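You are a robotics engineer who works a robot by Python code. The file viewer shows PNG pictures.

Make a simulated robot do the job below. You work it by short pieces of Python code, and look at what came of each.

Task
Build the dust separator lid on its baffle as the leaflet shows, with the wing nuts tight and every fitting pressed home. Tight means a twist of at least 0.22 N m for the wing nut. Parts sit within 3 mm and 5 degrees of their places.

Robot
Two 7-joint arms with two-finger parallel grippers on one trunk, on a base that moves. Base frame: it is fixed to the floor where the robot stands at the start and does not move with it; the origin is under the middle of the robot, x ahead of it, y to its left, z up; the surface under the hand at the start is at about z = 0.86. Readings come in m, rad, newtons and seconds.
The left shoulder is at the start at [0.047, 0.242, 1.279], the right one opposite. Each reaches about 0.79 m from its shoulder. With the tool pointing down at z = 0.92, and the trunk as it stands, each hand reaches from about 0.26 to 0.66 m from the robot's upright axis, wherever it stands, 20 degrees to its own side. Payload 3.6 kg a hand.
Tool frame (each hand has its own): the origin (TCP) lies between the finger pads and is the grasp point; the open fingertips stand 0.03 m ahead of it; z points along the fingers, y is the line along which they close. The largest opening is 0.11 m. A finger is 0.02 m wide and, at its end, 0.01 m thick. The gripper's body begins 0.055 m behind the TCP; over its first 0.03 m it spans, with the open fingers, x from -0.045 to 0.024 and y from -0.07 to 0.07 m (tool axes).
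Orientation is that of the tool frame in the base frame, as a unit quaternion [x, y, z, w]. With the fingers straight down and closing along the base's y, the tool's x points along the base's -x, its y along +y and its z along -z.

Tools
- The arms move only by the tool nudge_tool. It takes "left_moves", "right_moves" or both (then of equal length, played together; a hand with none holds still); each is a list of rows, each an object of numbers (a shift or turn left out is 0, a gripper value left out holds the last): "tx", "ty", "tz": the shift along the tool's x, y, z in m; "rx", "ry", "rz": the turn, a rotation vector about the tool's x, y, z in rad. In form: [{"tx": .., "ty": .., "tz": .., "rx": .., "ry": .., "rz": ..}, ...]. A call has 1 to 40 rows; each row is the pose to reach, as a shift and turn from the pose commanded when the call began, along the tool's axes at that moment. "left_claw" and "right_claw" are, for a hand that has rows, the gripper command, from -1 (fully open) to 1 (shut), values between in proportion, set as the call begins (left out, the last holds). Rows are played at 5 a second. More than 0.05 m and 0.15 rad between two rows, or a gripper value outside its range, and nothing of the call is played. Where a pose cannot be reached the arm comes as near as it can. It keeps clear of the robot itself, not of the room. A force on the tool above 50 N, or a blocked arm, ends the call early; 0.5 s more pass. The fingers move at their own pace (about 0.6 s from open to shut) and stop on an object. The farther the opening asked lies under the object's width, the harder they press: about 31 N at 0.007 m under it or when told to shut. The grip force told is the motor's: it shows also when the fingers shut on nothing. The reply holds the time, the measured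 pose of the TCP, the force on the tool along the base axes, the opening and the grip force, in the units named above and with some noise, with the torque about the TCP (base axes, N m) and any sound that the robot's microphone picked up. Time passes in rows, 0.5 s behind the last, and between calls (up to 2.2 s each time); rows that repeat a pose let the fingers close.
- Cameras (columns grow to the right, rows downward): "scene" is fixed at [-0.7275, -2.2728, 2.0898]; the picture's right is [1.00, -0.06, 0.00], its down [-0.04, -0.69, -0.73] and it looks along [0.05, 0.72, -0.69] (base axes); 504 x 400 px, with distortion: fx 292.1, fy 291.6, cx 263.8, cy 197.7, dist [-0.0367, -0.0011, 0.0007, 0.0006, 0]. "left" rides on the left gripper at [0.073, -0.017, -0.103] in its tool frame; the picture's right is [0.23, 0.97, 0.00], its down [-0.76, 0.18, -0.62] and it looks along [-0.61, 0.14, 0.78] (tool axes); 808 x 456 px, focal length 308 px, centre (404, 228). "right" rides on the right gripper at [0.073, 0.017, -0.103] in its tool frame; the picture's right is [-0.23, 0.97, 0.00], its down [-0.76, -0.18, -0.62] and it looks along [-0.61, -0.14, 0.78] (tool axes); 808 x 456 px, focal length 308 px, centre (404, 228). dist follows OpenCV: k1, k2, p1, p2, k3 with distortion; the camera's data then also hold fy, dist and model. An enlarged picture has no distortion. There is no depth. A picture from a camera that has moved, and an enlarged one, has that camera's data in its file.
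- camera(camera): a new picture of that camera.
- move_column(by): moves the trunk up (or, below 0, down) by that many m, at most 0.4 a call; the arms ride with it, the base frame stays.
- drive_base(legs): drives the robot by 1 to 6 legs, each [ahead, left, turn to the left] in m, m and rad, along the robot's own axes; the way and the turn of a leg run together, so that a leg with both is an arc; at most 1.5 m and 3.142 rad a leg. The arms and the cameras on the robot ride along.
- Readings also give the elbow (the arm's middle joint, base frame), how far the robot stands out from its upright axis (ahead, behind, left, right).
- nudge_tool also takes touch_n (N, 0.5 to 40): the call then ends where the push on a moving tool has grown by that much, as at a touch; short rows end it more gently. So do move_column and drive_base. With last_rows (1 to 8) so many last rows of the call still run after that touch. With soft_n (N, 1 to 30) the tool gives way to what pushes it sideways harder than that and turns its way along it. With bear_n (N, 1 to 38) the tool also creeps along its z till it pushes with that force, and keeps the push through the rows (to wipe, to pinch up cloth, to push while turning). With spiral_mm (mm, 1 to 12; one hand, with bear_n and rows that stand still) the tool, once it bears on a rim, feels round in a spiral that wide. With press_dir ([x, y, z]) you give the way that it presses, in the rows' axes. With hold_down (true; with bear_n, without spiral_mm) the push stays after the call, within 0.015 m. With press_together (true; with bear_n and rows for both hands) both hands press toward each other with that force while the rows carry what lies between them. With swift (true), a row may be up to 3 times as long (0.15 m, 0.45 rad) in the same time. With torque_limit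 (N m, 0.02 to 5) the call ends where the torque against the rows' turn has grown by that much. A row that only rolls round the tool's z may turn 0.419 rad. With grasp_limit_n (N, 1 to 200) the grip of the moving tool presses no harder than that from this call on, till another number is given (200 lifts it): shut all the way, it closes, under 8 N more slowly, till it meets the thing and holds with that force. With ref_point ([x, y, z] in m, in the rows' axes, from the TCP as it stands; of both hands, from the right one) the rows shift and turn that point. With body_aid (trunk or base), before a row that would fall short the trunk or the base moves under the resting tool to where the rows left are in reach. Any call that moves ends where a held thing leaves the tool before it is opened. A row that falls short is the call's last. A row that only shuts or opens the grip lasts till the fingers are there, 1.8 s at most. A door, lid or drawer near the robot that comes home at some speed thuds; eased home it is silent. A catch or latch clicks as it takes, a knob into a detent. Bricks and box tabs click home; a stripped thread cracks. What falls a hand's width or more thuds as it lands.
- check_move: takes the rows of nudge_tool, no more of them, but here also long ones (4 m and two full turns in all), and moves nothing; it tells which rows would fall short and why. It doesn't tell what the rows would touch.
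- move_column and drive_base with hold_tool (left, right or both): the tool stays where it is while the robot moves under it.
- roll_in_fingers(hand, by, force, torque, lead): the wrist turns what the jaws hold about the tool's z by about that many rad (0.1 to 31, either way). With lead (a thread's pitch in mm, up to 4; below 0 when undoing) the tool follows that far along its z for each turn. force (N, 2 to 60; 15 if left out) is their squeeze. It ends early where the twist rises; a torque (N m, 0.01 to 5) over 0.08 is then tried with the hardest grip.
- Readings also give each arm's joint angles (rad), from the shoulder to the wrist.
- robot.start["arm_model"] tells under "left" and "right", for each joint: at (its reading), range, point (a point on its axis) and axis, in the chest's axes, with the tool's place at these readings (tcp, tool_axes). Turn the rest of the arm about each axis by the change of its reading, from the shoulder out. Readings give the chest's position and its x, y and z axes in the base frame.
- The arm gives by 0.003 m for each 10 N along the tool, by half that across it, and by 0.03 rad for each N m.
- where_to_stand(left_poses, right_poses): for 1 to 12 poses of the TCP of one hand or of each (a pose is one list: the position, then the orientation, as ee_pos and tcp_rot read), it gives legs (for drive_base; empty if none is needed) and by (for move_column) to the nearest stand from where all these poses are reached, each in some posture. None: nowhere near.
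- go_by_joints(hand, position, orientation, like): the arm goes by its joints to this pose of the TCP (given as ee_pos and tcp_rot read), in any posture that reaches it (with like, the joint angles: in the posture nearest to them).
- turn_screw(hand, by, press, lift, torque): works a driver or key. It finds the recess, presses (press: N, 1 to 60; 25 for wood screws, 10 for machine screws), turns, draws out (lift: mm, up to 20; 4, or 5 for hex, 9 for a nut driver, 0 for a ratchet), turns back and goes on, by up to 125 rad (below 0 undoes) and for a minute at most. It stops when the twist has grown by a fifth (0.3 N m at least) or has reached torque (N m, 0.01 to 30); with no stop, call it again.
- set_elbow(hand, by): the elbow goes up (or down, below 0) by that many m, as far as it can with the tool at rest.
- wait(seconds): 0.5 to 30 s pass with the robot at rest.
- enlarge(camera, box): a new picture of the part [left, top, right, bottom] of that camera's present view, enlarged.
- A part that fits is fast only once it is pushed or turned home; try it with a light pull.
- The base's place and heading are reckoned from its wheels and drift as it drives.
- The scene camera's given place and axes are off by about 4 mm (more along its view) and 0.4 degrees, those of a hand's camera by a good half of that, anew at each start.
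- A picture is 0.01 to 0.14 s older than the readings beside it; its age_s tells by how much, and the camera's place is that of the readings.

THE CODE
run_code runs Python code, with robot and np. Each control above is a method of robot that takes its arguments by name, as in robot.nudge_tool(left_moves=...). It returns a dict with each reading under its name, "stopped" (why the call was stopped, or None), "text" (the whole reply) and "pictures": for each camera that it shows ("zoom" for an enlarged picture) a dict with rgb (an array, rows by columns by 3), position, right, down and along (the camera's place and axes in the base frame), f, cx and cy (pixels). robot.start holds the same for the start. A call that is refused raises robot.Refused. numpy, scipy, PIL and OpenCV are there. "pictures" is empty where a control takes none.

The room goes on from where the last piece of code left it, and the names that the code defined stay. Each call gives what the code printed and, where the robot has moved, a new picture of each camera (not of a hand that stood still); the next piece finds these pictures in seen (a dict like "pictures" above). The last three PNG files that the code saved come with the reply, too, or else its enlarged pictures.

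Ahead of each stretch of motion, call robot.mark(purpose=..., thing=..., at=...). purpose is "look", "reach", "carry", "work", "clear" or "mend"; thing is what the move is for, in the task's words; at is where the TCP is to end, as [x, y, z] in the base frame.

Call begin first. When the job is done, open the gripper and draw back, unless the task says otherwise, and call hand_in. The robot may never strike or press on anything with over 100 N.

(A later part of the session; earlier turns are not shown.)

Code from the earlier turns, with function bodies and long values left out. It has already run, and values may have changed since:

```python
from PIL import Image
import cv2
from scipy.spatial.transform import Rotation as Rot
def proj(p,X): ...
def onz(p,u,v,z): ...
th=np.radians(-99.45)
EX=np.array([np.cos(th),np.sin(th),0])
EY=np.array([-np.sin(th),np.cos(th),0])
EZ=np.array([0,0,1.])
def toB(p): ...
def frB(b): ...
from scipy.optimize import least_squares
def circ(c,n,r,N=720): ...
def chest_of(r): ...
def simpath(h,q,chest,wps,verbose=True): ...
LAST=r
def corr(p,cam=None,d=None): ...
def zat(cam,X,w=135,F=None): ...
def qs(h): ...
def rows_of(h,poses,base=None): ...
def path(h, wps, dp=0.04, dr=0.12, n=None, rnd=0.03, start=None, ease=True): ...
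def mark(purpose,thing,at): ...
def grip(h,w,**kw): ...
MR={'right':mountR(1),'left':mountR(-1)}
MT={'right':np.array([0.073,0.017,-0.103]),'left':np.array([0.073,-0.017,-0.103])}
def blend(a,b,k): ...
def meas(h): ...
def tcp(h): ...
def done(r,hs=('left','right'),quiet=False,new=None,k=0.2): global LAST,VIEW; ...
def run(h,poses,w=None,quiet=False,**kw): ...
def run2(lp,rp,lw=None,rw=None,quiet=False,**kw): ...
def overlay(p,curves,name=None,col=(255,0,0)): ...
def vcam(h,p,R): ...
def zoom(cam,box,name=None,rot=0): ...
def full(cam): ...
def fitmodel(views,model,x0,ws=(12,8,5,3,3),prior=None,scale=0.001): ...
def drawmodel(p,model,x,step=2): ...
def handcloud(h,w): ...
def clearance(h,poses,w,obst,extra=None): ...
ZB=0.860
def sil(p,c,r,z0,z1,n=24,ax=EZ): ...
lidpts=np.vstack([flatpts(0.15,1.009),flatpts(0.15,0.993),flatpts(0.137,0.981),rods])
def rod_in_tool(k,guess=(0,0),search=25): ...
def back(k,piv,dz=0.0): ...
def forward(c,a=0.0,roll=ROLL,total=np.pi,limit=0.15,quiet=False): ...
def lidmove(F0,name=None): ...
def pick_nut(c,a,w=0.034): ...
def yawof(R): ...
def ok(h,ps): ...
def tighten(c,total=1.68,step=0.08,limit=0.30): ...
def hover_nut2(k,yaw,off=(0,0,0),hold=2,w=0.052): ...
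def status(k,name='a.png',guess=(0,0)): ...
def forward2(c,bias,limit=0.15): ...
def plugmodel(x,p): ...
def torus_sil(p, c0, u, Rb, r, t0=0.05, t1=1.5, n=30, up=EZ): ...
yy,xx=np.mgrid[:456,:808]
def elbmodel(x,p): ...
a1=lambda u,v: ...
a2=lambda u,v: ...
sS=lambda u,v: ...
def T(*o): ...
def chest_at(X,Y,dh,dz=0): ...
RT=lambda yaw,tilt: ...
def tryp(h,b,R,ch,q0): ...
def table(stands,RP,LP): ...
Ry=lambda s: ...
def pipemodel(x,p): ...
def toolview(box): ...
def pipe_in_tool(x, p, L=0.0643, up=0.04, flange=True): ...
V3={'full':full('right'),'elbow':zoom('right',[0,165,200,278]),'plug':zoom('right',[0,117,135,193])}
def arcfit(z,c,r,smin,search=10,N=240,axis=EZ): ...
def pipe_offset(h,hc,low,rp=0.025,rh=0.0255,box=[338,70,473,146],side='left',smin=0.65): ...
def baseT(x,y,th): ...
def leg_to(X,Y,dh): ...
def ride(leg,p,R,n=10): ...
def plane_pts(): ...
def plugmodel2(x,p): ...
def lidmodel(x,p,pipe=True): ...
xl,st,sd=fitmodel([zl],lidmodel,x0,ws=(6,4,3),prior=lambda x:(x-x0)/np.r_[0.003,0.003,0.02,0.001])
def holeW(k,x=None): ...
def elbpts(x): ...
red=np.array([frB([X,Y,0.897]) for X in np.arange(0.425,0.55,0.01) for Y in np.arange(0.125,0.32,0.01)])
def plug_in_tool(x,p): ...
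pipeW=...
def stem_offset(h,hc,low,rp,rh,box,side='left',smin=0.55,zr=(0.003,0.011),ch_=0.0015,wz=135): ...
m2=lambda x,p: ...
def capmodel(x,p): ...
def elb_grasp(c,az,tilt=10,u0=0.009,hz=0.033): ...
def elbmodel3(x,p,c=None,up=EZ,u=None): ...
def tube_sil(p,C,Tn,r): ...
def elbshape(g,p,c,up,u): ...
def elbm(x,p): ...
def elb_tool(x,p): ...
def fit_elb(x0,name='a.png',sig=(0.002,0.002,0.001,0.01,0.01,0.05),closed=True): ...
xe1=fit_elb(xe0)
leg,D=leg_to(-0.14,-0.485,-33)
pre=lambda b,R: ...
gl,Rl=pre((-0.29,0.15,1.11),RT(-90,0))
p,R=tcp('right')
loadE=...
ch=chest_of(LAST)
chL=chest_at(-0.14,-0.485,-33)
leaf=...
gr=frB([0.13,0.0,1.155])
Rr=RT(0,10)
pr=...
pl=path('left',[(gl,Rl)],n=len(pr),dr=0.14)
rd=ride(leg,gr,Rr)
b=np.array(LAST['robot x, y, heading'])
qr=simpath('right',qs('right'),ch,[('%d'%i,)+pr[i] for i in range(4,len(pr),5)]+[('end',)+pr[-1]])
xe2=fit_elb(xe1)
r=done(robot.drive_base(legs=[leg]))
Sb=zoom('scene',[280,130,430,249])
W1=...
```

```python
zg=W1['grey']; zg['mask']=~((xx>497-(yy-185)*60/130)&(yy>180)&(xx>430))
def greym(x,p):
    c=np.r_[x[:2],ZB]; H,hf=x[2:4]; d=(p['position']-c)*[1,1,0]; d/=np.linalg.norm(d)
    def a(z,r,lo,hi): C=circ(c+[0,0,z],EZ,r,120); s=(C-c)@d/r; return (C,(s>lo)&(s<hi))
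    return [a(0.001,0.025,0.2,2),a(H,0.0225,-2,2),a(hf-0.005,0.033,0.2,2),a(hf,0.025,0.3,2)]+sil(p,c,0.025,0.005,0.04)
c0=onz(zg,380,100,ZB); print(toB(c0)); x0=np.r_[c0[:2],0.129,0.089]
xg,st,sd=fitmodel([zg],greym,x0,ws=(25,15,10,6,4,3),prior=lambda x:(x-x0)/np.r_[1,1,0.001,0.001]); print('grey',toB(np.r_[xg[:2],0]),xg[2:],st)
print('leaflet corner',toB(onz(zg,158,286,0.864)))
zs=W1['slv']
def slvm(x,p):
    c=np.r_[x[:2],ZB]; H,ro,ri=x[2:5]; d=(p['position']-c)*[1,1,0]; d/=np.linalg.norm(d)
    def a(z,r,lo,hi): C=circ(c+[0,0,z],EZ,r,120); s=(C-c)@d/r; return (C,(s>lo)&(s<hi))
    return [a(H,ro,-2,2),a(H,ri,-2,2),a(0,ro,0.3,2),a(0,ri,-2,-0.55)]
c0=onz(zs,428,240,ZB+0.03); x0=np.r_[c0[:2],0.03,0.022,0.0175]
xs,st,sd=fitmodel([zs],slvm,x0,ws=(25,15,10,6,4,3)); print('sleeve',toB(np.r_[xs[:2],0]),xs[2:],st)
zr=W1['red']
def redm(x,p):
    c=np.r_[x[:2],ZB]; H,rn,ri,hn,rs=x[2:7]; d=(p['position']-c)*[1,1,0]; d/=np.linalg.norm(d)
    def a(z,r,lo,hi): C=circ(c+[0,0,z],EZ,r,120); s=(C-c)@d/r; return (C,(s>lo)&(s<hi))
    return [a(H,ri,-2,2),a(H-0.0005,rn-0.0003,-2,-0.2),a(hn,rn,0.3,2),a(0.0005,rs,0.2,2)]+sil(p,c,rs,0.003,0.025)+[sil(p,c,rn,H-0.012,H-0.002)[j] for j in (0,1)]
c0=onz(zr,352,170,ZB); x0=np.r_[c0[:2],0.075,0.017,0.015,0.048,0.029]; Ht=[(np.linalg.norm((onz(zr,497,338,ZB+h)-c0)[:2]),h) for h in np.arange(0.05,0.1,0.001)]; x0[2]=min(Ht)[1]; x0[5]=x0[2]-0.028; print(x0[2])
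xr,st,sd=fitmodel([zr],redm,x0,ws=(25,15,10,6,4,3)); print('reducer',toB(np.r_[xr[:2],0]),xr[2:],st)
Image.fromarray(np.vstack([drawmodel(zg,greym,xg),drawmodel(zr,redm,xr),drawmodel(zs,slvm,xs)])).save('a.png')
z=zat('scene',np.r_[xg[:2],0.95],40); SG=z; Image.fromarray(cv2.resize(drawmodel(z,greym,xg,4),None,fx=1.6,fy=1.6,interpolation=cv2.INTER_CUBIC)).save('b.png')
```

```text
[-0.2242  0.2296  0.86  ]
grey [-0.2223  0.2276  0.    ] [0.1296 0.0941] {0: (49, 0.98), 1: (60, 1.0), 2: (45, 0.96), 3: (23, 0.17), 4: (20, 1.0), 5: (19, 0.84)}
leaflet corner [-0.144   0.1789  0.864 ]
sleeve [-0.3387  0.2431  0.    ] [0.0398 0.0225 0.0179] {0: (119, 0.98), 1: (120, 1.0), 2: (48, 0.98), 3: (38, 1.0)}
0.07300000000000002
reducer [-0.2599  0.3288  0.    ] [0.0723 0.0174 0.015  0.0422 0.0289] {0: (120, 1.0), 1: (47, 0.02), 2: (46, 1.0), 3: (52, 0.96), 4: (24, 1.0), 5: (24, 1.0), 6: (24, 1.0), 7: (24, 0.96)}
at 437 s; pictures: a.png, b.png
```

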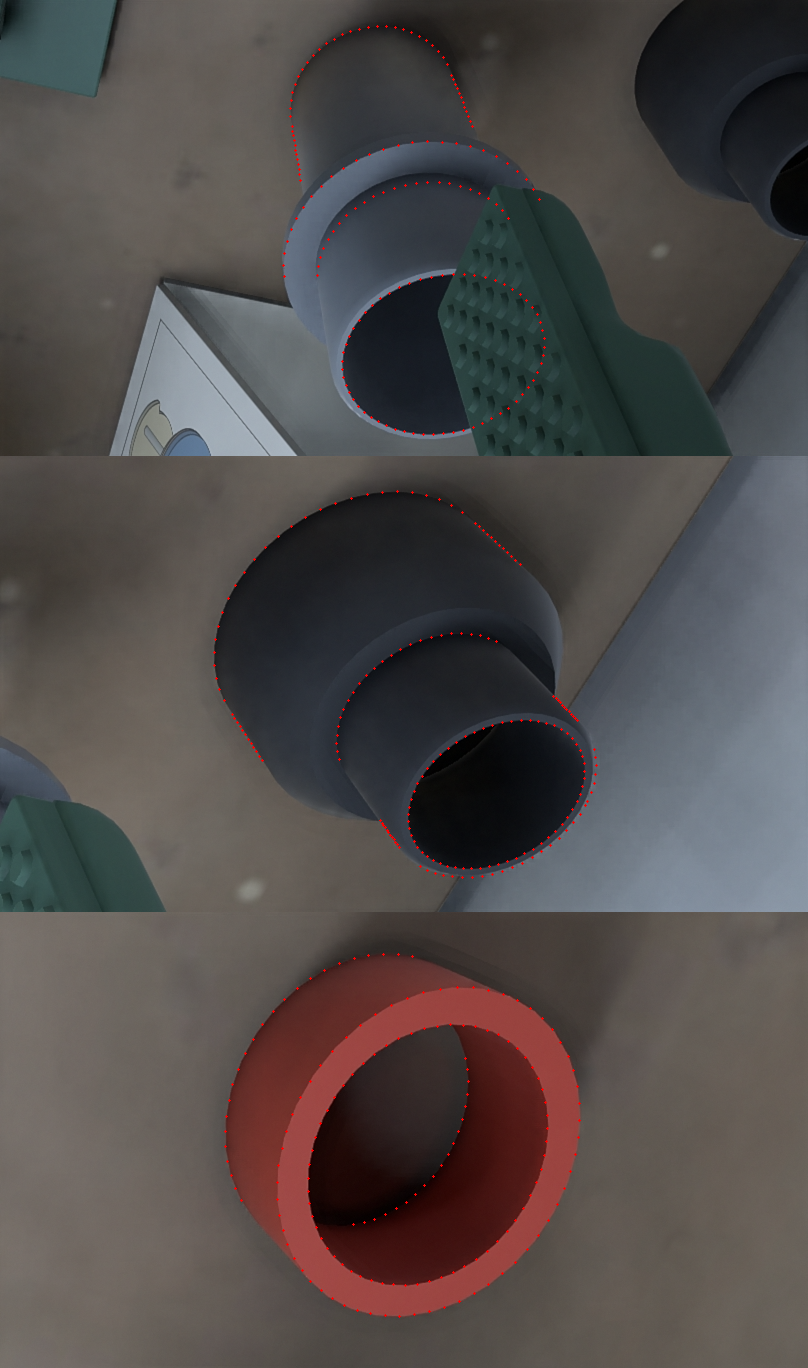

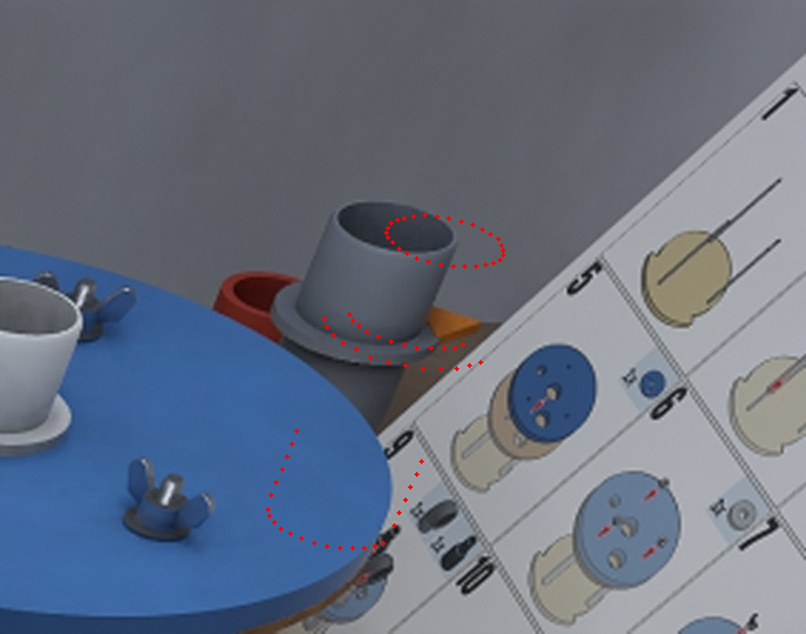

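```python
xg[2:4]=0.1291,0.0891
def cyl(c,r,zs_): return np.vstack([circ(np.r_[c[:2],z],EZ,r,24) for z in zs_])
greyW=np.vstack([cyl(xg,0.025,ZB+np.array([0.03,0.06,0.11,0.129])),cyl(xg,0.033,[ZB+0.089])]); redW=np.vstack([cyl(xr,0.029,[ZB,ZB+0.03]),cyl(xr,0.0175,[ZB+0.05,ZB+0.072])]); slvW=cyl(xs,0.0225,[ZB,ZB+0.02,ZB+0.04])
wall=np.array([frB([X,0.385,Z]) for X in np.arange(-0.5,0.6,0.015) for Z in np.arange(0.86,1.4,0.015)])
RG=RT(-186,0); hov=np.r_[xg[:2],1.04]
ps=path('left',[(np.r_[xg[:2],1.055]-0.012*EX-0.012*EY,RT(-175,0)),(hov,RG)],dp=0.03,dr=0.14,rnd=0.01); print(len(ps))
clearance('left',ps,0.07,dict(leaf=leaf,wall=wall,grey=greyW,red=redW)); clearance('left',[(np.r_[xg[:2],0.98],RG)],0.07,dict(leaf=leaf,wall=wall,red=redW)); ok('left',ps)
```

```text
14
leaf: fingers 0.037@13 body 0.050@13
wall: fingers 0.142@13 body 0.053@13
grey: fingers 0.023@13 body 0.106@13
red: fingers 0.104@13 body 0.172@13
leaf: fingers 0.026@0 body 0.023@0
wall: fingers 0.142@0 body 0.053@0
red: fingers 0.072@0 body 0.117@0
at 437 s; pictures: scene
```

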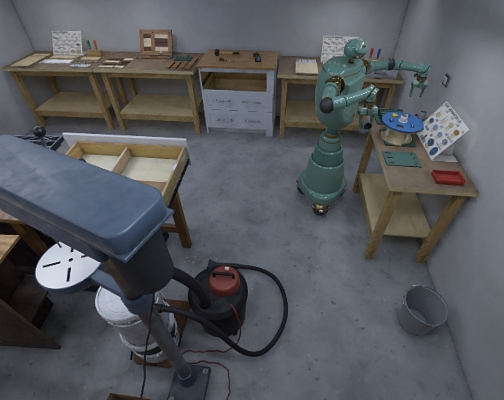

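```python
def toolzoom(box,h='right'):
    z=zoom(h,box); z['raw']=(MR[h],MT[h]); return corr(z)
mark('reach','grey inlet pipe',np.r_[xg[:2],0.98])
r=run('left',ps,w=0.07)
zg2=zoom('left',[270,20,550,230]); 
Image.fromarray(drawmodel(zg2,greym,xg)).save('a.png')
```

```text
left pos [ 0.7208 -0.1918  1.0387] B [-0.2229  0.2263  1.0387] -cmd [-0.9  0.7 -1. ] [ 3. -1. -2.] F [-0.6, 0.4, 0.1] M [0.0, -0.02, -0.03] w 0.07 grip 0.1 q [ 1.25  0.8  -0.93  1.    1.87 -2.11 -1.88]
t 440.2 stopped None
at 440 s; pictures: scene, left, a.png
```

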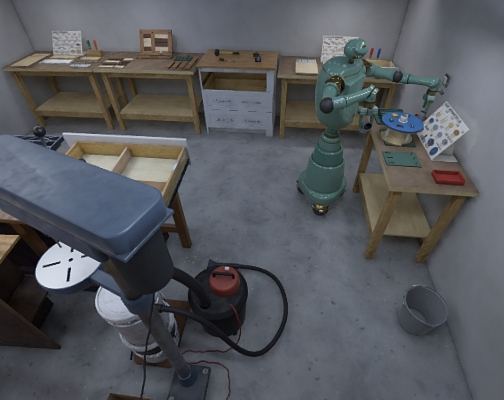

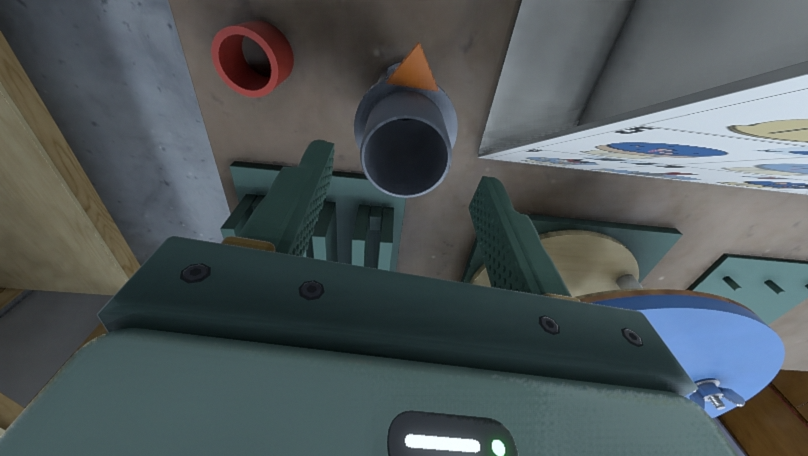

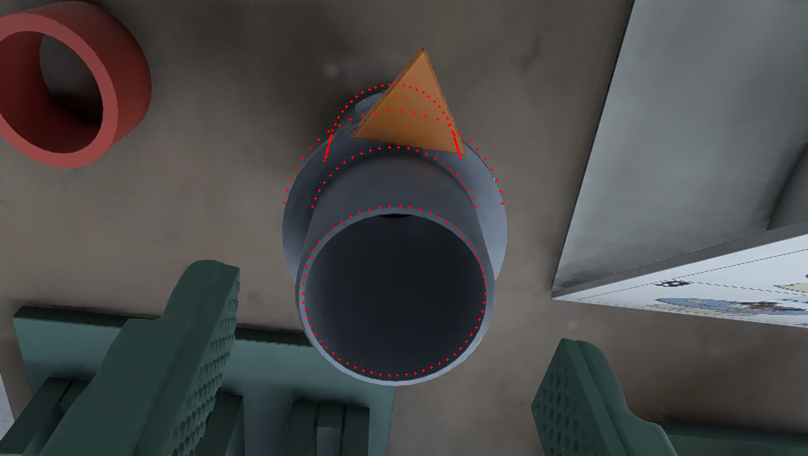

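```python
zq=zoom('left',[345,30,480,106]); Image.fromarray(zq['rgb']).save('b.png')
def greym2(x,p):
    c=np.r_[x[:2],ZB]; H,hf=x[2:4]; d=(p['position']-c)*[1,1,0]; d/=np.linalg.norm(d)
    def a(z,r,lo,hi): C=circ(c+[0,0,z],EZ,r,120); s=(C-c)@d/r; return (C,(s>lo)&(s<hi))
    return [a(H,0.0225,-2,2),a(hf-0.005,0.033,0.3,0.8),a(hf,0.033,-0.4,0.1),a(H-0.001,0.025,0.0,0.0)]+sil(p,c,0.025,hf+0.005,H-0.003)
xg2,st,sd=fitmodel([zg2],greym2,xg,ws=(10,6,4,3),prior=lambda x:(x-xg)/np.r_[1,1,0.0003,0.0003]); print('grey',toB(np.r_[xg2[:2],0]),xg2[2:],st)
def tri_pts(z):
    im=z['rgb'].astype(float); m=((im[...,0]-im[...,2])>35)&(im[...,0]>1.25*im[...,1])&(im[...,1]>0.4*im[...,0]); m=cv2.morphologyEx(m.astype(np.uint8),cv2.MORPH_OPEN,np.ones((3,3),np.uint8))
    cs,_=cv2.findContours(m,cv2.RETR_EXTERNAL,cv2.CHAIN_APPROX_NONE); c=max(cs,key=cv2.contourArea); a,t=cv2.minEnclosingTriangle(c.astype(np.float32)); return t[:,0],a,cv2.contourArea(c)
t,a_,ac=tri_pts(zq); print(t,a_,ac)
for hz in (0.089,0.093,0.097):
    Pn=np.array([toB(onz(zq,*uv,ZB+hz))-toB(np.r_[xg2[:2],0]) for uv in t])[:,:2]; i=np.linalg.norm(Pn,axis=1).argmax(); B_=np.delete(Pn,i,0); d=Pn[i]-B_.mean(0); e=B_[0]-B_[1]
    print(hz,(Pn*1000).round(1).tolist(),'tip az %.1f axis az %.1f base normal %.1f'%(np.degrees(np.arctan2(*Pn[i][::-1])),np.degrees(np.arctan2(*d[::-1])),np.degrees(np.arctan2(*e[::-1]))%180+90-180*(np.degrees(np.arctan2(*e[::-1]))%180>90)))
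Image.fromarray(drawmodel(zg2,greym2,xg2)).save('a.png')
```

```text
grey [-0.2218  0.2262  0.    ] [0.1298 0.09  ] {0: (120, 1.0), 1: (24, 0.62), 2: (19, 0.89), 4: (24, 0.96), 5: (24, 1.0)}
[[441.502   65.8548]
 [235.6482 317.1568]
 [564.3593 368.0838]] 46544.640625 45631.0
0.089 [[0.5, 50.7], [-16.1, 27.3], [16.6, 26.7]] tip az 89.4 axis az 89.4 base normal 89.0
0.093 [[0.3, 51.2], [-16.0, 28.3], [16.1, 27.7]] tip az 89.7 axis az 89.4 base normal 89.0
0.097 [[0.0, 51.7], [-15.9, 29.2], [15.5, 28.7]] tip az 90.0 axis az 89.4 base normal 89.0
at 440 s; pictures: b.png, a.png
```

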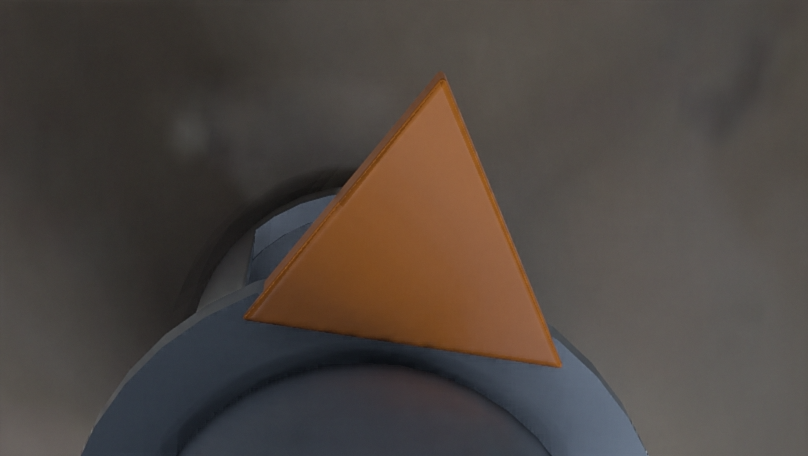

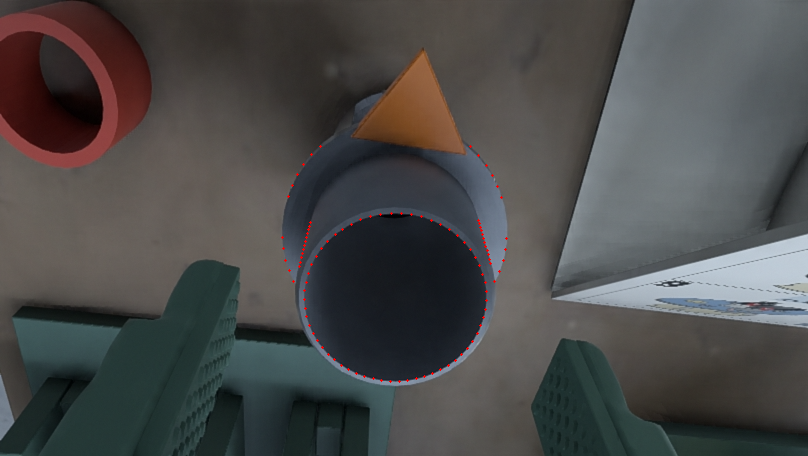

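```python
RG=RT(-163,0); g=np.r_[xg2[:2],ZB+0.0895+0.0015+0.03]
ps=path('left',[(g+[0,0,0.035],RT(-168,0)),(g,RG)],dp=0.024,dr=0.12,rnd=0.008); clearance('left',ps,0.068,dict(leaf=leaf,wall=wall,red=redW)); ok('left',ps)
mark('reach','grey inlet pipe',g); r=run('left',ps,w=0.068); assert np.linalg.norm(r['left_wrist_force'])<2.5
GBOX=[215,35,595,280]
def grey_tool(x,p):
    n=np.array([x[3],x[4],1.0]); n/=np.linalg.norm(n); c=x[:3]
    def a(cc,r,a0,a1):
        t=np.radians(np.arange(a0,a1,2.5)); e1=np.array([1,0,0])-n*n[0]; e1/=np.linalg.norm(e1); e2=np.cross(n,e1); C=cc+r*(np.outer(np.cos(t),e1)+np.outer(np.sin(t),e2)); return (C,np.ones(len(C),bool))
    return [a(c-0.040*n,0.0225,-140,115),a(c+0.005*n,0.033,-68,-25),a(c,0.025,-62,-20),a(c+0.088*n,0.025,-58,-35)]
zt=toolzoom(GBOX,'left'); pm,Rm=meas('left'); x0=np.r_[Rm.T@(np.r_[xg2[:2],ZB+0.0895]-pm),0,0]; print(x0.round(4))
xgt,st,sd=fitmodel([zt],grey_tool,x0,ws=(8,5,3),prior=lambda x:(x-x0)/np.r_[0.003,0.003,0.001,0.004,0.004]); print((xgt*1000).round(2),st)
Image.fromarray(drawmodel(zt,grey_tool,xgt)).save('a.png')
```

```text
leaf: fingers 0.026@5 body 0.016@4
wall: fingers 0.135@5 body 0.056@0
red: fingers 0.088@5 body 0.124@5
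left pos [ 0.7202 -0.192   0.9807] B [-0.2226  0.2258  0.9807] -cmd [-0.2  0.7 -0.2] [ 2. -2.  4.] F [-0.4, 0.5, -0.4] M [-0.02, 0.01, 0.01] w 0.068 grip 0.0 q [ 1.17  0.76 -0.95  0.94  1.75 -1.93 -1.59]
t 441.9 stopped None 
[0.0001 0.001  0.0312 0.     0.    ]
[ 0.11 -0.36 31.34 -4.8   4.62] {0: (102, 0.91), 1: (11, 0.64), 2: (14, 0.36), 3: (10, 0.9)}
at 442 s; pictures: scene, left, a.png
```

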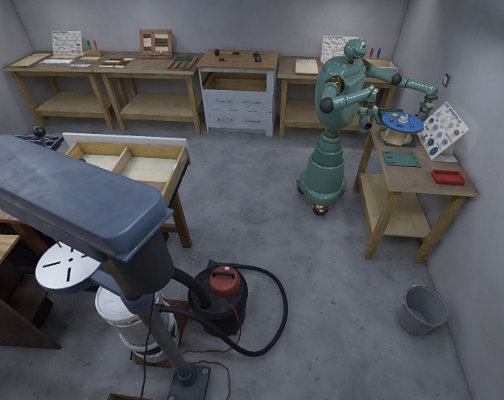

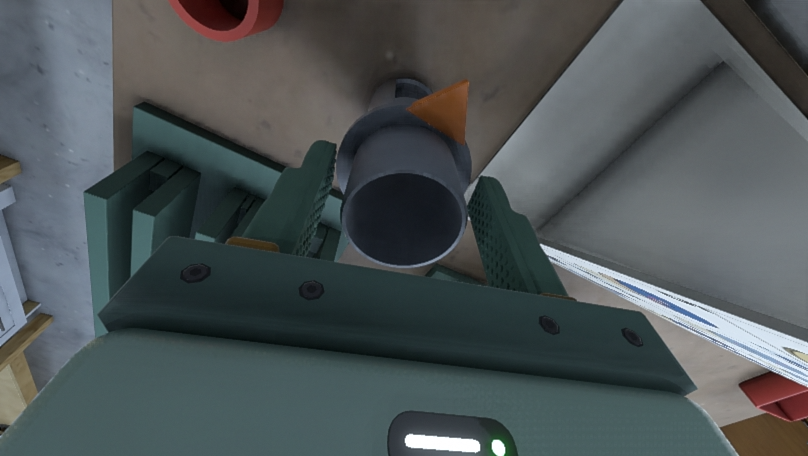

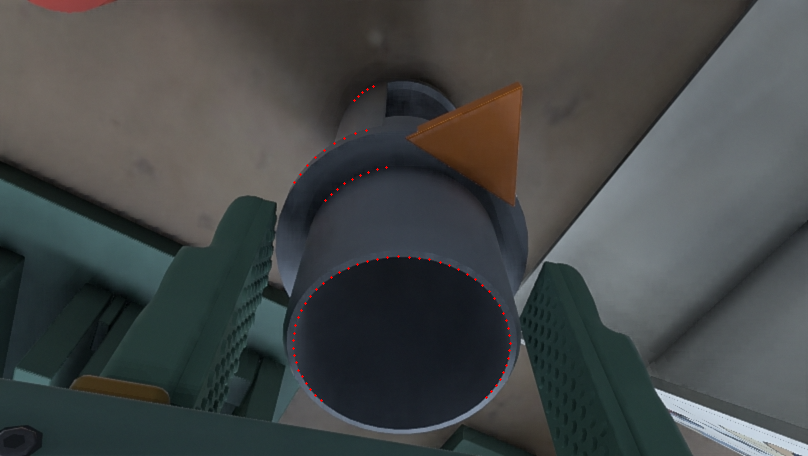

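```python
r=grip('left',0.0,grasp_limit_n=200); assert 0.046<r['left_width']<0.052
def grey_tool(x,p):
    n=np.array([x[3],x[4],1.0]); n/=np.linalg.norm(n); c=x[:3]
    def a(cc,r,a0,a1):
        t=np.radians(np.arange(a0,a1,2.5)); e1=np.array([1,0,0])-n*n[0]; e1/=np.linalg.norm(e1); e2=np.cross(n,e1); C=cc+r*(np.outer(np.cos(t),e1)+np.outer(np.sin(t),e2)); return (C,np.ones(len(C),bool))
    return [a(c-0.040*n,0.0225,-140,115),a(c+0.005*n,0.033,-62,-25),a(c,0.025,-62,-20),a(c+0.088*n,0.025,-58,22)]
zt=toolzoom(GBOX,'left'); xg3,st,sd=fitmodel([zt],grey_tool,xgt,ws=(6,4,3),prior=lambda x:(x-xgt)/np.r_[0.003,0.003,0.0007,0.004,0.01]); print((xg3*1000).round(2),st)
lowG=xg3[:3]+0.089*np.r_[xg3[3:5],1]; print('low',lowG*1000)
def pointer_tool():
    z=toolzoom([370,65,505,150],'left'); t,a_,ac=tri_pts(z); Pn=np.array([onz(z,*uv,xg3[2]-0.004)-xg3[:3] for uv in t])[:,:2]; i=np.linalg.norm(Pn,axis=1).argmax(); B_=np.delete(Pn,i,0); d=Pn[i]-B_.mean(0); e=B_[0]-B_[1]; e*=np.sign(e[1])
    o=np.degrees([np.arctan2(*Pn[i][::-1]),np.arctan2(*d[::-1]),np.arctan2(-e[0],e[1])]); print('pointer in tool: tip, axis, base normal',o.round(1),(Pn*1000).round(1).tolist()); return o,z
pa,zpt=pointer_tool(); print('expected',(270+yawof(meas('left')[1]))%360-89.4)
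Image.fromarray(np.vstack([drawmodel(zt,grey_tool,xg3),zpt['rgb']])).save('a.png')
```

```text
left pos [ 0.7203 -0.1923  0.9806] B [-0.2224  0.2259  0.9806] -cmd [-0.1  0.4 -0.3] [-0.  0.  3.] F [0.1, 0.1, -0.2] M [-0.03, -0.02, -0.02] w 0.0491 grip 30.2 q [ 1.17  0.76 -0.95  0.94  1.75 -1.93 -1.59]
t 442.9 stopped None 
[-0.49  1.11 31.04 -8.54  3.86] {0: (101, 0.92), 1: (9, 0.11), 2: (10, 0.3), 3: (32, 0.81)}
low [ -1.2521   1.4538 120.039 ]
pointer in tool: tip, axis, base normal [16.1 18.4 18.3] [[49.9, 14.4], [32.9, -8.4], [22.7, 22.5]]
expected 17.886970120960854
at 443 s; pictures: scene, left, a.png
```

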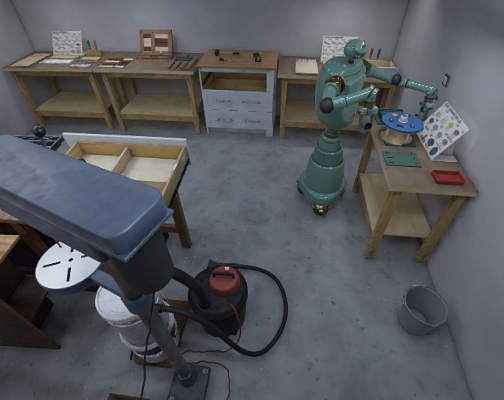

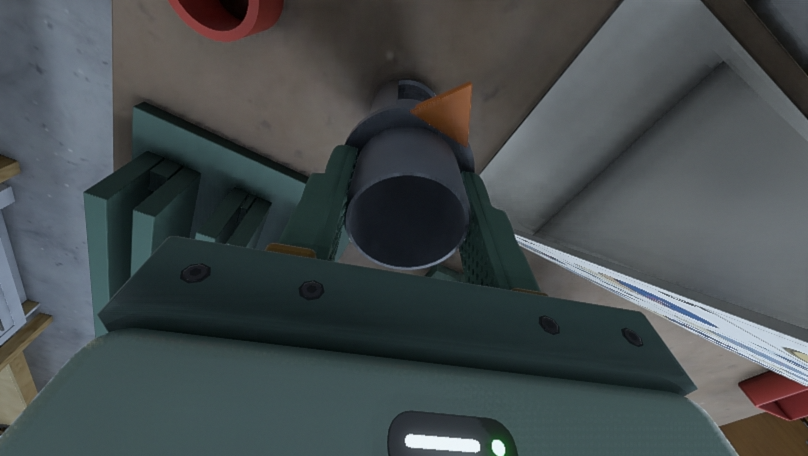

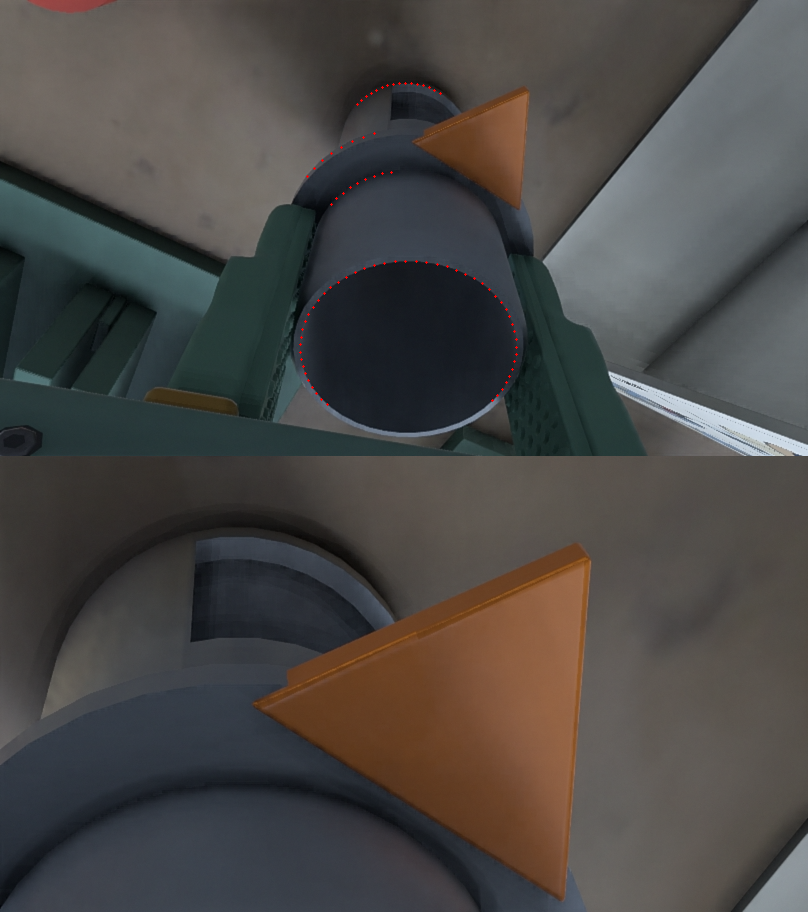

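```python
z=V3['elbow']; src=np.float32([[723,57],[751,172],[618,134],[780,105],[704,120]])
pol=lambda r_,a:[r_*np.cos(np.radians(a)),r_*np.sin(np.radians(a))]
dst=np.float32([pol(0.092,-80),pol(0.092,145),pol(0.092,30),pol(0.085,-148),[0,0]]); px=lambda P:np.c_[350+np.array(P)[:,0]*2000,350-np.array(P)[:,1]*2000].astype(np.float32)
Hh,_=cv2.findHomography(src,px(dst)); print((cv2.perspectiveTransform(src[None],Hh)[0]-px(dst)).round(1))
im=cv2.warpPerspective(z['rgb'],Hh,(700,700),flags=cv2.INTER_CUBIC)
c=px([pol(0.092,-25)])[0].astype(int); cv2.circle(im,(350,350),300,(255,0,0),1); cv2.line(im,tuple(c),(c[0],c[1]+130),(255,255,0),1); cv2.line(im,tuple(c),(c[0]+130,c[1]),(255,255,0),1)
Image.fromarray(im).save('a.png')
```

```text
[[-0.7  0.4]
 [-0.7  0.5]
 [-0.   0.3]
 [ 0.6 -0. ]
 [ 0.9 -1.2]]
at 443 s; pictures: a.png
```

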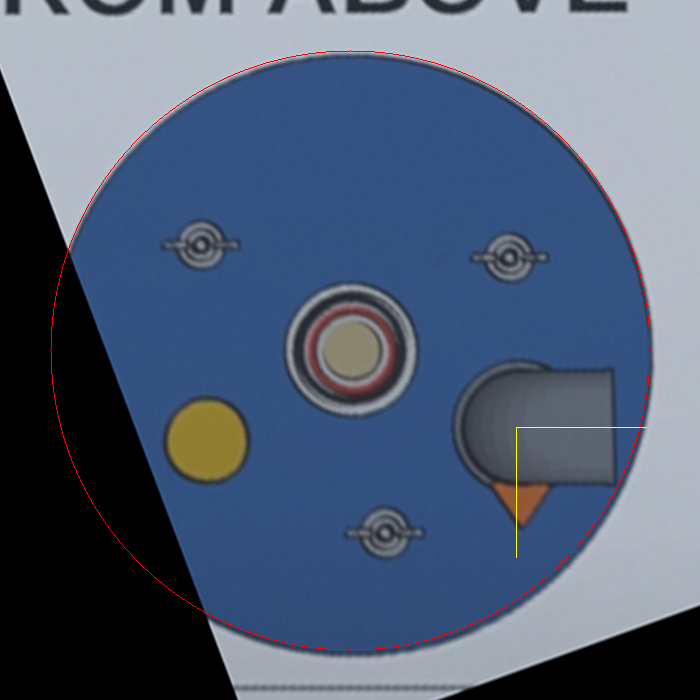

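```python
p,R=tcp('left'); HI=holeW('in'); print('inlet',toB(HI)); Rt=RT(18.3,0); lowG=np.array([-0.0005,0.0002,0.120]); g=HI+[0,0,0.005]-Rt@lowG
ps=path('left',[(p+[0,0,0.045]-0.004*EX,R),(frB([-0.225,0.18,1.13]),RT(-140,0)),(frB([-0.12,0.08,1.195]),RT(-85,0)),(frB([0.0,0.0,1.205]),RT(-30,0)),(np.r_[g[:2],1.195],RT(12,0)),(g,Rt)],dp=0.04,dr=0.145,rnd=0.022); ps+=[ps[-1]]; print(len(ps))
loadG=np.vstack([circ(np.r_[0,0,z],EZ,0.025,20) for z in (0.06,0.09,0.12)]+[circ(np.r_[0,0,0.036],EZ,0.033,20),[[0.05,0.016,0.036]]])
plugW=cyl(holeW('pl'),0.021,[1.0214])
clearance('left',ps[:-3],0.05,dict(lid=lidpts,pipe=pipeW,plug=plugW,leaf=leaf,wall=wall,red=redW,right=tcp('right')[0]+np.vstack(handcloud('right',0.056))@tcp('right')[1].T),extra=loadG); ok('left',ps)
q=simpath('left',qs('left'),chest_of(LAST),[('%d'%i,)+ps[i] for i in range(4,len(ps),5)]+[('end',)+ps[-1]])
```

```text
inlet [ 0.0836 -0.0392  1.0094]
26
lid: fingers 0.130@22 body 0.111@0 load 0.047@11
pipe: fingers 0.102@22 body 0.181@22 load 0.026@19
plug: fingers 0.152@13 body 0.221@8 load 0.068@15
leaf: fingers 0.041@0 body 0.021@0 load 0.046@0
wall: fingers 0.137@0 body 0.060@0 load 0.107@0
red: fingers 0.093@0 body 0.143@0 load 0.055@0
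right: fingers 0.296@22 body 0.211@22 load 0.281@22
4        err 0.000 marg 0.51 q [ 1.45  0.96 -1.09  1.37  2.27 -2.35 -0.57] elbow [-0.42 -0.02  1.25] wrist [-0.22  0.17  1.33]
9        err 0.000 marg 0.39 q [ 1.76  0.89 -1.42  1.59  2.47 -2.27  0.45] elbow [-0.39 -0.02  1.31] wrist [-0.14  0.1   1.37]
14       err 0.000 marg 0.35 q [ 1.96  0.67 -1.65  1.62  2.51 -2.06  1.29] elbow [-0.33 -0.01  1.36] wrist [-0.05  0.03  1.39]
19       err 0.000 marg 0.35 q [ 1.98  0.4  -1.69  1.49  2.52 -1.96  2.09] elbow [-0.25 -0.03  1.37] wrist [ 0.04 -0.02  1.39]
24       err 0.000 marg 0.38 q [ 1.89  0.26 -1.78  1.43  2.38 -1.77  2.55] elbow [-0.2  -0.03  1.35] wrist [ 0.08 -0.04  1.32]
end      err 0.000 marg 0.46 q [ 1.91  0.26 -1.8   1.43  2.38 -1.75  2.54] elbow [-0.2  -0.04  1.35] wrist [ 0.08 -0.04  1.32]
at 443 s; pictures: scene
```

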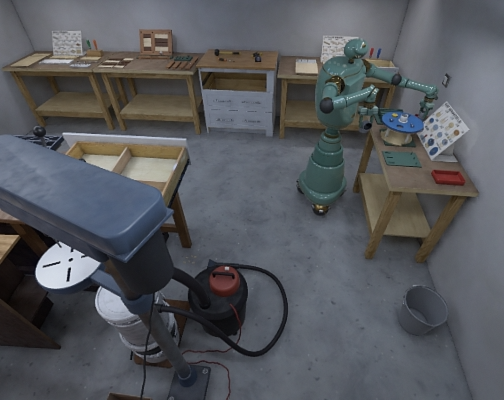

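```python
mark('carry','grey inlet pipe',g); r=run('left',ps,w=0.0); assert 0.046<r['left_width']<0.052
zh=toolzoom([338,50,473,126],'left'); Image.fromarray(zh['rgb']).save('a.png')
```

```text
left pos [ 0.407  -0.448   1.1341] B [ 0.084  -0.0381  1.1341] -cmd [ 1.2 -0.2 -0.2] [0. 4. 2.] F [0.3, 0.4, 0.1] M [-0.01, -0.01, 0.03] w 0.0491 grip 31.2 q [ 2.02  0.23 -1.96  1.43  2.46 -1.6   2.44]
t 448.6 stopped None
at 449 s; pictures: scene, left, a.png
```

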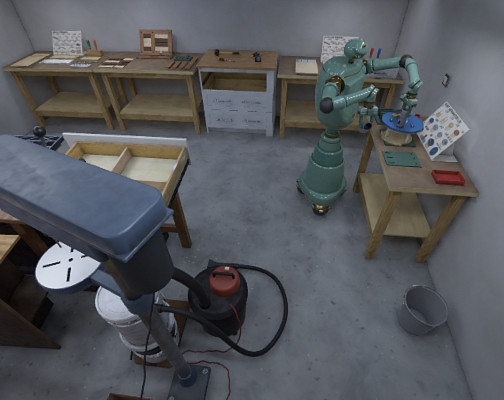

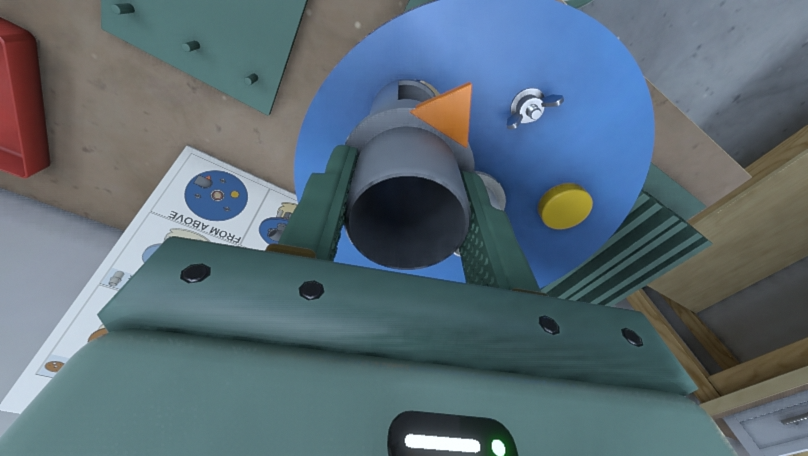

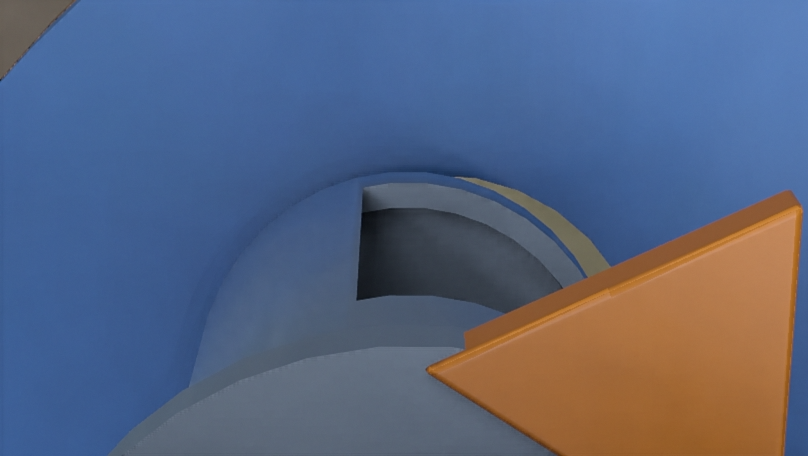

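```python
def lid_from_hand(h,pipe_arc=(-58,20),hole_arc=(-5,32),x0=None,show=True):
    p,R=blend(meas(h),tcp(h),0.4)
    zs_=[toolzoom(b,h) for b in ([280,0,680,226],[480,60,640,250],[338,50,473,126])]
    def W2T(P): return (P-p)@R
    def model(x,z):
        c=np.r_[x[:2],1.0094+x[3]]; a=th+x[2]; at=lambda r_,az:c+r_*np.array([np.cos(a+np.radians(az)),np.sin(a+np.radians(az)),0]); cam=p+R@z['position']; out=[]
        def ring(cc,r,lo=-2,hi=2,N=120):
            C=circ(cc,EZ,r,N); d=(cam-cc)*[1,1,0]; d/=np.linalg.norm(d); s=(C-cc)@d/r; Ct=W2T(C); uv=proj(FT,Ct); vis=(s>lo)&(s<hi)&~((uv[:,0]>300)&(uv[:,0]<545)&(uv[:,1]>140))&(uv[:,1]<235+(uv[:,0]-170)*0.15); return (Ct,vis)
        no=lambda cv:(cv[0],cv[1]&False)
        rim=ring(c-[0,0,0.0004],0.150,N=360); wa=ring(at(0.092,-80)+[0,0,0.002],0.012,0.0); p1=ring(at(0.085,-148)+[0,0,0.0116],0.0207,-2,-0.2); p2=ring(at(0.085,-148)+[0,0,0.0005],0.0209,0.3)
        hc=W2T(at(0.092,-25)); t=np.radians(np.arange(*hole_arc,1.5)); n=R.T@EZ; Hc=hc+0.0255*np.c_[np.cos(t),np.sin(t),-(n[0]*np.cos(t)+n[1]*np.sin(t))/n[2]]; hole=(Hc,np.ones(len(t),bool))
        if z is zs_[0]: return [rim,no(wa),no(p1),no(p2),no(hole)]
        if z is zs_[1]: return [no(rim),wa,p1,p2,no(hole)]
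        return [no(rim),no(wa),no(p1),no(p2),hole]
    FT=dict(vcam(h,np.zeros(3),np.eye(3))); x0=np.r_[xl[:3],0] if x0 is None else x0
    x,st,sd=fitmodel(zs_[:2],model,x0,ws=(20,14,9,6,4),prior=lambda x:(x-x0)/np.r_[0.01,0.01,0.03,0.001],scale=np.r_[0.001,0.001,0.01,0.001]); print('lid (no hole)',toB(np.r_[x[:2],0]),x[2:],st); h0=W2T(holeW('in',x)+[0,0,x[3]])
    x,st,sd=fitmodel(zs_,model,x,ws=(8,5,3),prior=lambda x:(x-x0)/np.r_[0.01,0.01,0.03,0.001],scale=np.r_[0.001,0.001,0.01,0.001]); print('lid',toB(np.r_[x[:2],0]),x[2:],st); h1=W2T(holeW('in',x)+[0,0,x[3]])
    z=zs_[2]; t=np.radians(np.arange(*pipe_arc,1.5)); pm_=lambda y,zz:[(np.r_[y,0.119]+0.025*np.c_[np.cos(t),np.sin(t),0*t],np.ones(len(t),bool))]
    y,st,sd=fitmodel([z],pm_,np.array([-0.0012,0.0014]),ws=(8,5,3)); print('pipe end',(y*1000).round(2),st,'hole',(h0*1000).round(2),(h1*1000).round(2),'=> hole - pipe',((h1[:2]-y)*1000).round(2))
    im=overlay(z,[pm_(y,z)[0][0][::3],model(x,z)[4][0][::3]])
    Image.fromarray(np.vstack([drawmodel(zs_[0],model,x),drawmodel(zs_[1],model,x),im])).save('a.png'); return x,h1[:2]-y
xL,e=lid_from_hand('left')
```

```text
lid (no hole) [-0.0054 -0.0001  0.    ] [0.01   0.0005] {0: (159, 0.98), 1: (54, 0.41), 2: (52, 0.65), 3: (31, 0.77)}
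lid [-0.0054 -0.0001  0.    ] [0.0115 0.0006] {0: (160, 0.98), 1: (54, 0.48), 2: (52, 0.62), 3: (31, 0.74), 4: (9, 0.33)}
pipe end [-0.5   1.48] {0: (49, 0.94)} hole [ -2.61   5.15 124.29] [ -2.74   5.05 124.2 ] => hole - pipe [-2.24  3.57]
at 449 s; pictures: a.png
```

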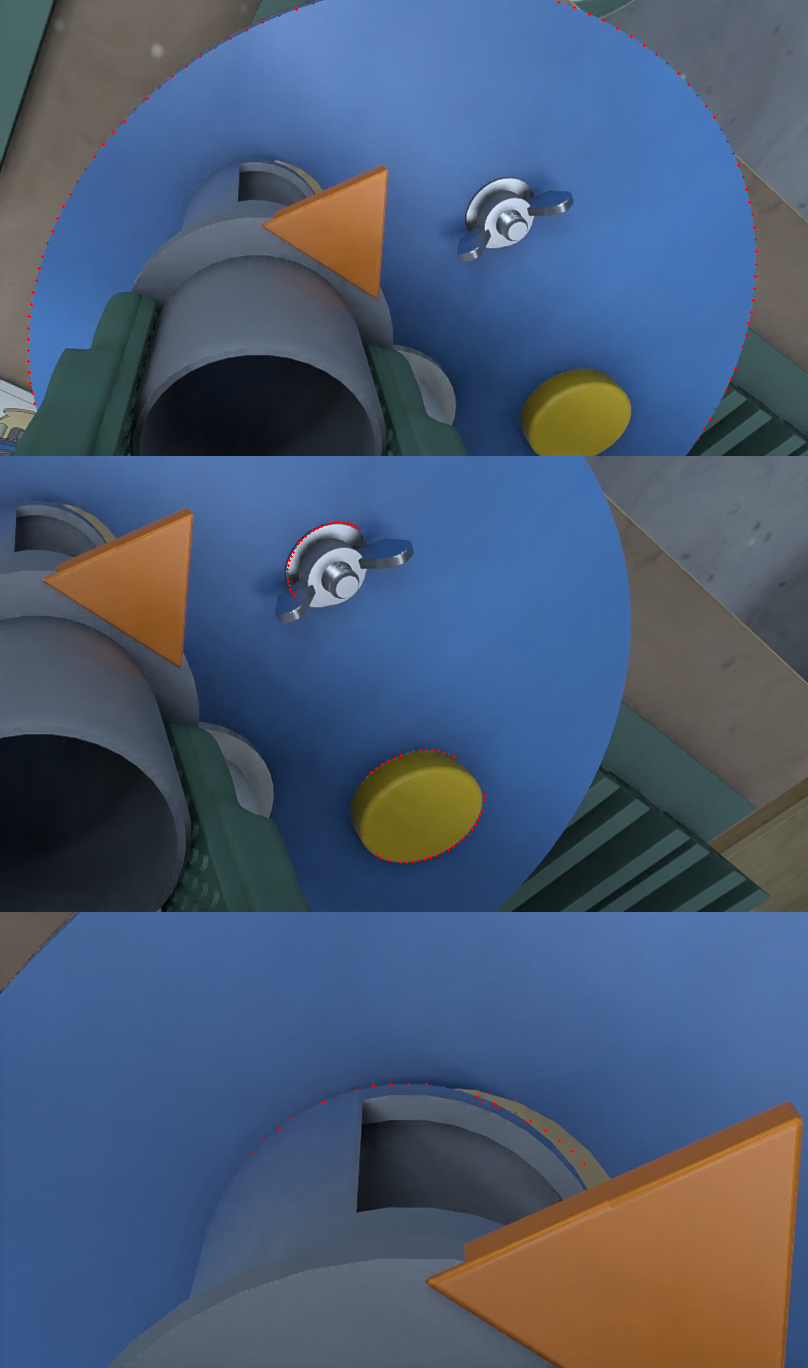

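```python
def hole_arc_pts(z,zh_):
    im=z['rgb'].astype(float); m=(im[...,0]>im[...,2]-2)&(im[...,1]>im[...,2]+2)&(im[...,0]<1.25*im[...,1])&(yy>100)&(yy<400)
    m=cv2.morphologyEx(m.astype(np.uint8),cv2.MORPH_OPEN,np.ones((2,2),np.uint8)); pts=[]
    for u in range(150,700,3):
        v=np.nonzero(m[:,u])[0]
        if len(v)>1 and im[v[0]-4,u,2]>im[v[0]-4,u,0]+30: pts.append((u,v[0]-0.5))
    return np.array(pts),np.array([onz(z,u,v,zh_) for u,v in pts])
zh=toolzoom([338,50,473,126],'left'); pts,Ph=hole_arc_pts(zh,0.1242); print(len(pts))
s=least_squares(lambda c:np.linalg.norm(Ph[:,:2]-c,axis=1)-0.0254,[-0.002,0.005],loss='cauchy',f_scale=0.0001,x_scale=0.001); print(s.x*1000,np.std(s.fun)*1000,np.degrees(np.arctan2(*(Ph[[0,-1],:2]-s.x).T[::-1])))
p,R=blend(meas('left'),tcp('left'),0.4); hW=p+R@np.r_[s.x,0.1242]; d=toB(hW)-toB(np.r_[xL[:2],0]); print('hole rel lid centre',np.hypot(*d[:2]),np.degrees(np.arctan2(d[1],d[0])))
Image.fromarray(overlay(zh,[circ(np.r_[s.x,0.1242],EZ,0.0254,120)])).save('a.png')
```

```text
48
[-1.6453  5.7033] 0.04618428857385166 [-6.3038 38.1692]
hole rel lid centre 0.0922710027680464 -25.11409074908793
at 449 s; pictures: a.png
```

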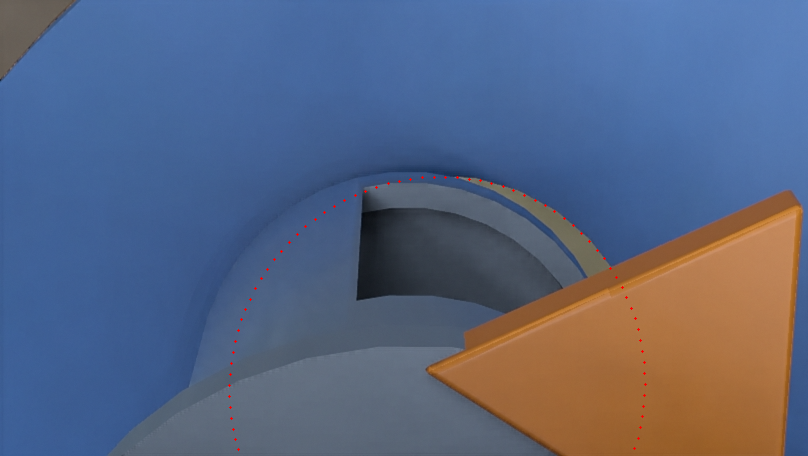

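```python
mark('carry','grey inlet pipe',np.r_[hW[:2],1.0455])
r=run('left',[dict(tx=-0.0009,ty=0.0028,tz=0.001),dict(tx=-0.0012,ty=0.0039,tz=0.0022)],w=0.0)
def grey_offset():
    p,R=blend(meas('left'),tcp('left'),0.4); zh=toolzoom([338,50,473,126],'left'); zz=p[2]-1.0097; pts,Ph=hole_arc_pts(zh,zz)
    t=np.radians(np.arange(-58,20,1.5)); pm_=lambda y,z_:[(np.r_[y,0.119]+0.025*np.c_[np.cos(t),np.sin(t),0*t],np.ones(len(t),bool))]
    y,st,sd=fitmodel([zh],pm_,np.array([-0.0005,0.0015]),ws=(4,3)); print('pipe',(y*1000).round(2),st,'gap %.1f'%((zz-0.12)*1000),len(pts))
    if len(pts)>10:
        s=least_squares(lambda c:np.linalg.norm(Ph[:,:2]-c,axis=1)-0.0254,y,loss='cauchy',f_scale=0.0001,x_scale=0.001); print('hole',(s.x*1000).round(2),'arc',np.degrees(np.arctan2(*(Ph[[0,-1],:2]-s.x).T[::-1])).round(),'=> hole - pipe',((s.x-y)*1000).round(2)); e=s.x-y
    else: e=None
    Image.fromarray(zh['rgb']).save('b.png'); return e
e=grey_offset(); xL2,e2=lid_from_hand('left',x0=xL)
```

```text
left pos [ 0.4079 -0.4434  1.1326] B [ 0.0793 -0.038   1.1326] -cmd [1.2 0.3 0.3] [-0.  3.  0.] F [0.1, -0.1, -0.6] M [0.01, 0.02, 0.0] w 0.0491 grip 30.6 q [ 2.02  0.24 -1.96  1.45  2.45 -1.59  2.44]
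t 449.4 stopped None 
pipe [-0.51  1.46] {0: (52, 1.0)} gap 2.7 110
hole [-0.78  1.5 ] arc [-60.  45.] => hole - pipe [-0.26  0.04]
lid (no hole) [-0.0054  0.0004  0.    ] [0.0098 0.0008] {0: (155, 0.99), 1: (53, 0.38), 2: (52, 0.63), 3: (28, 0.75)}
lid [-0.0055  0.0004  0.    ] [0.0094 0.0007] {0: (157, 1.0), 1: (53, 0.34), 2: (52, 0.62), 3: (28, 0.75), 4: (25, 0.32)}
pipe end [-0.51  1.46] {0: (52, 1.0)} hole [ -1.6    0.87 122.25] [ -1.55   0.92 122.27] => hole - pipe [-1.04 -0.54]
at 449 s; pictures: scene, left, b.png, a.png
```

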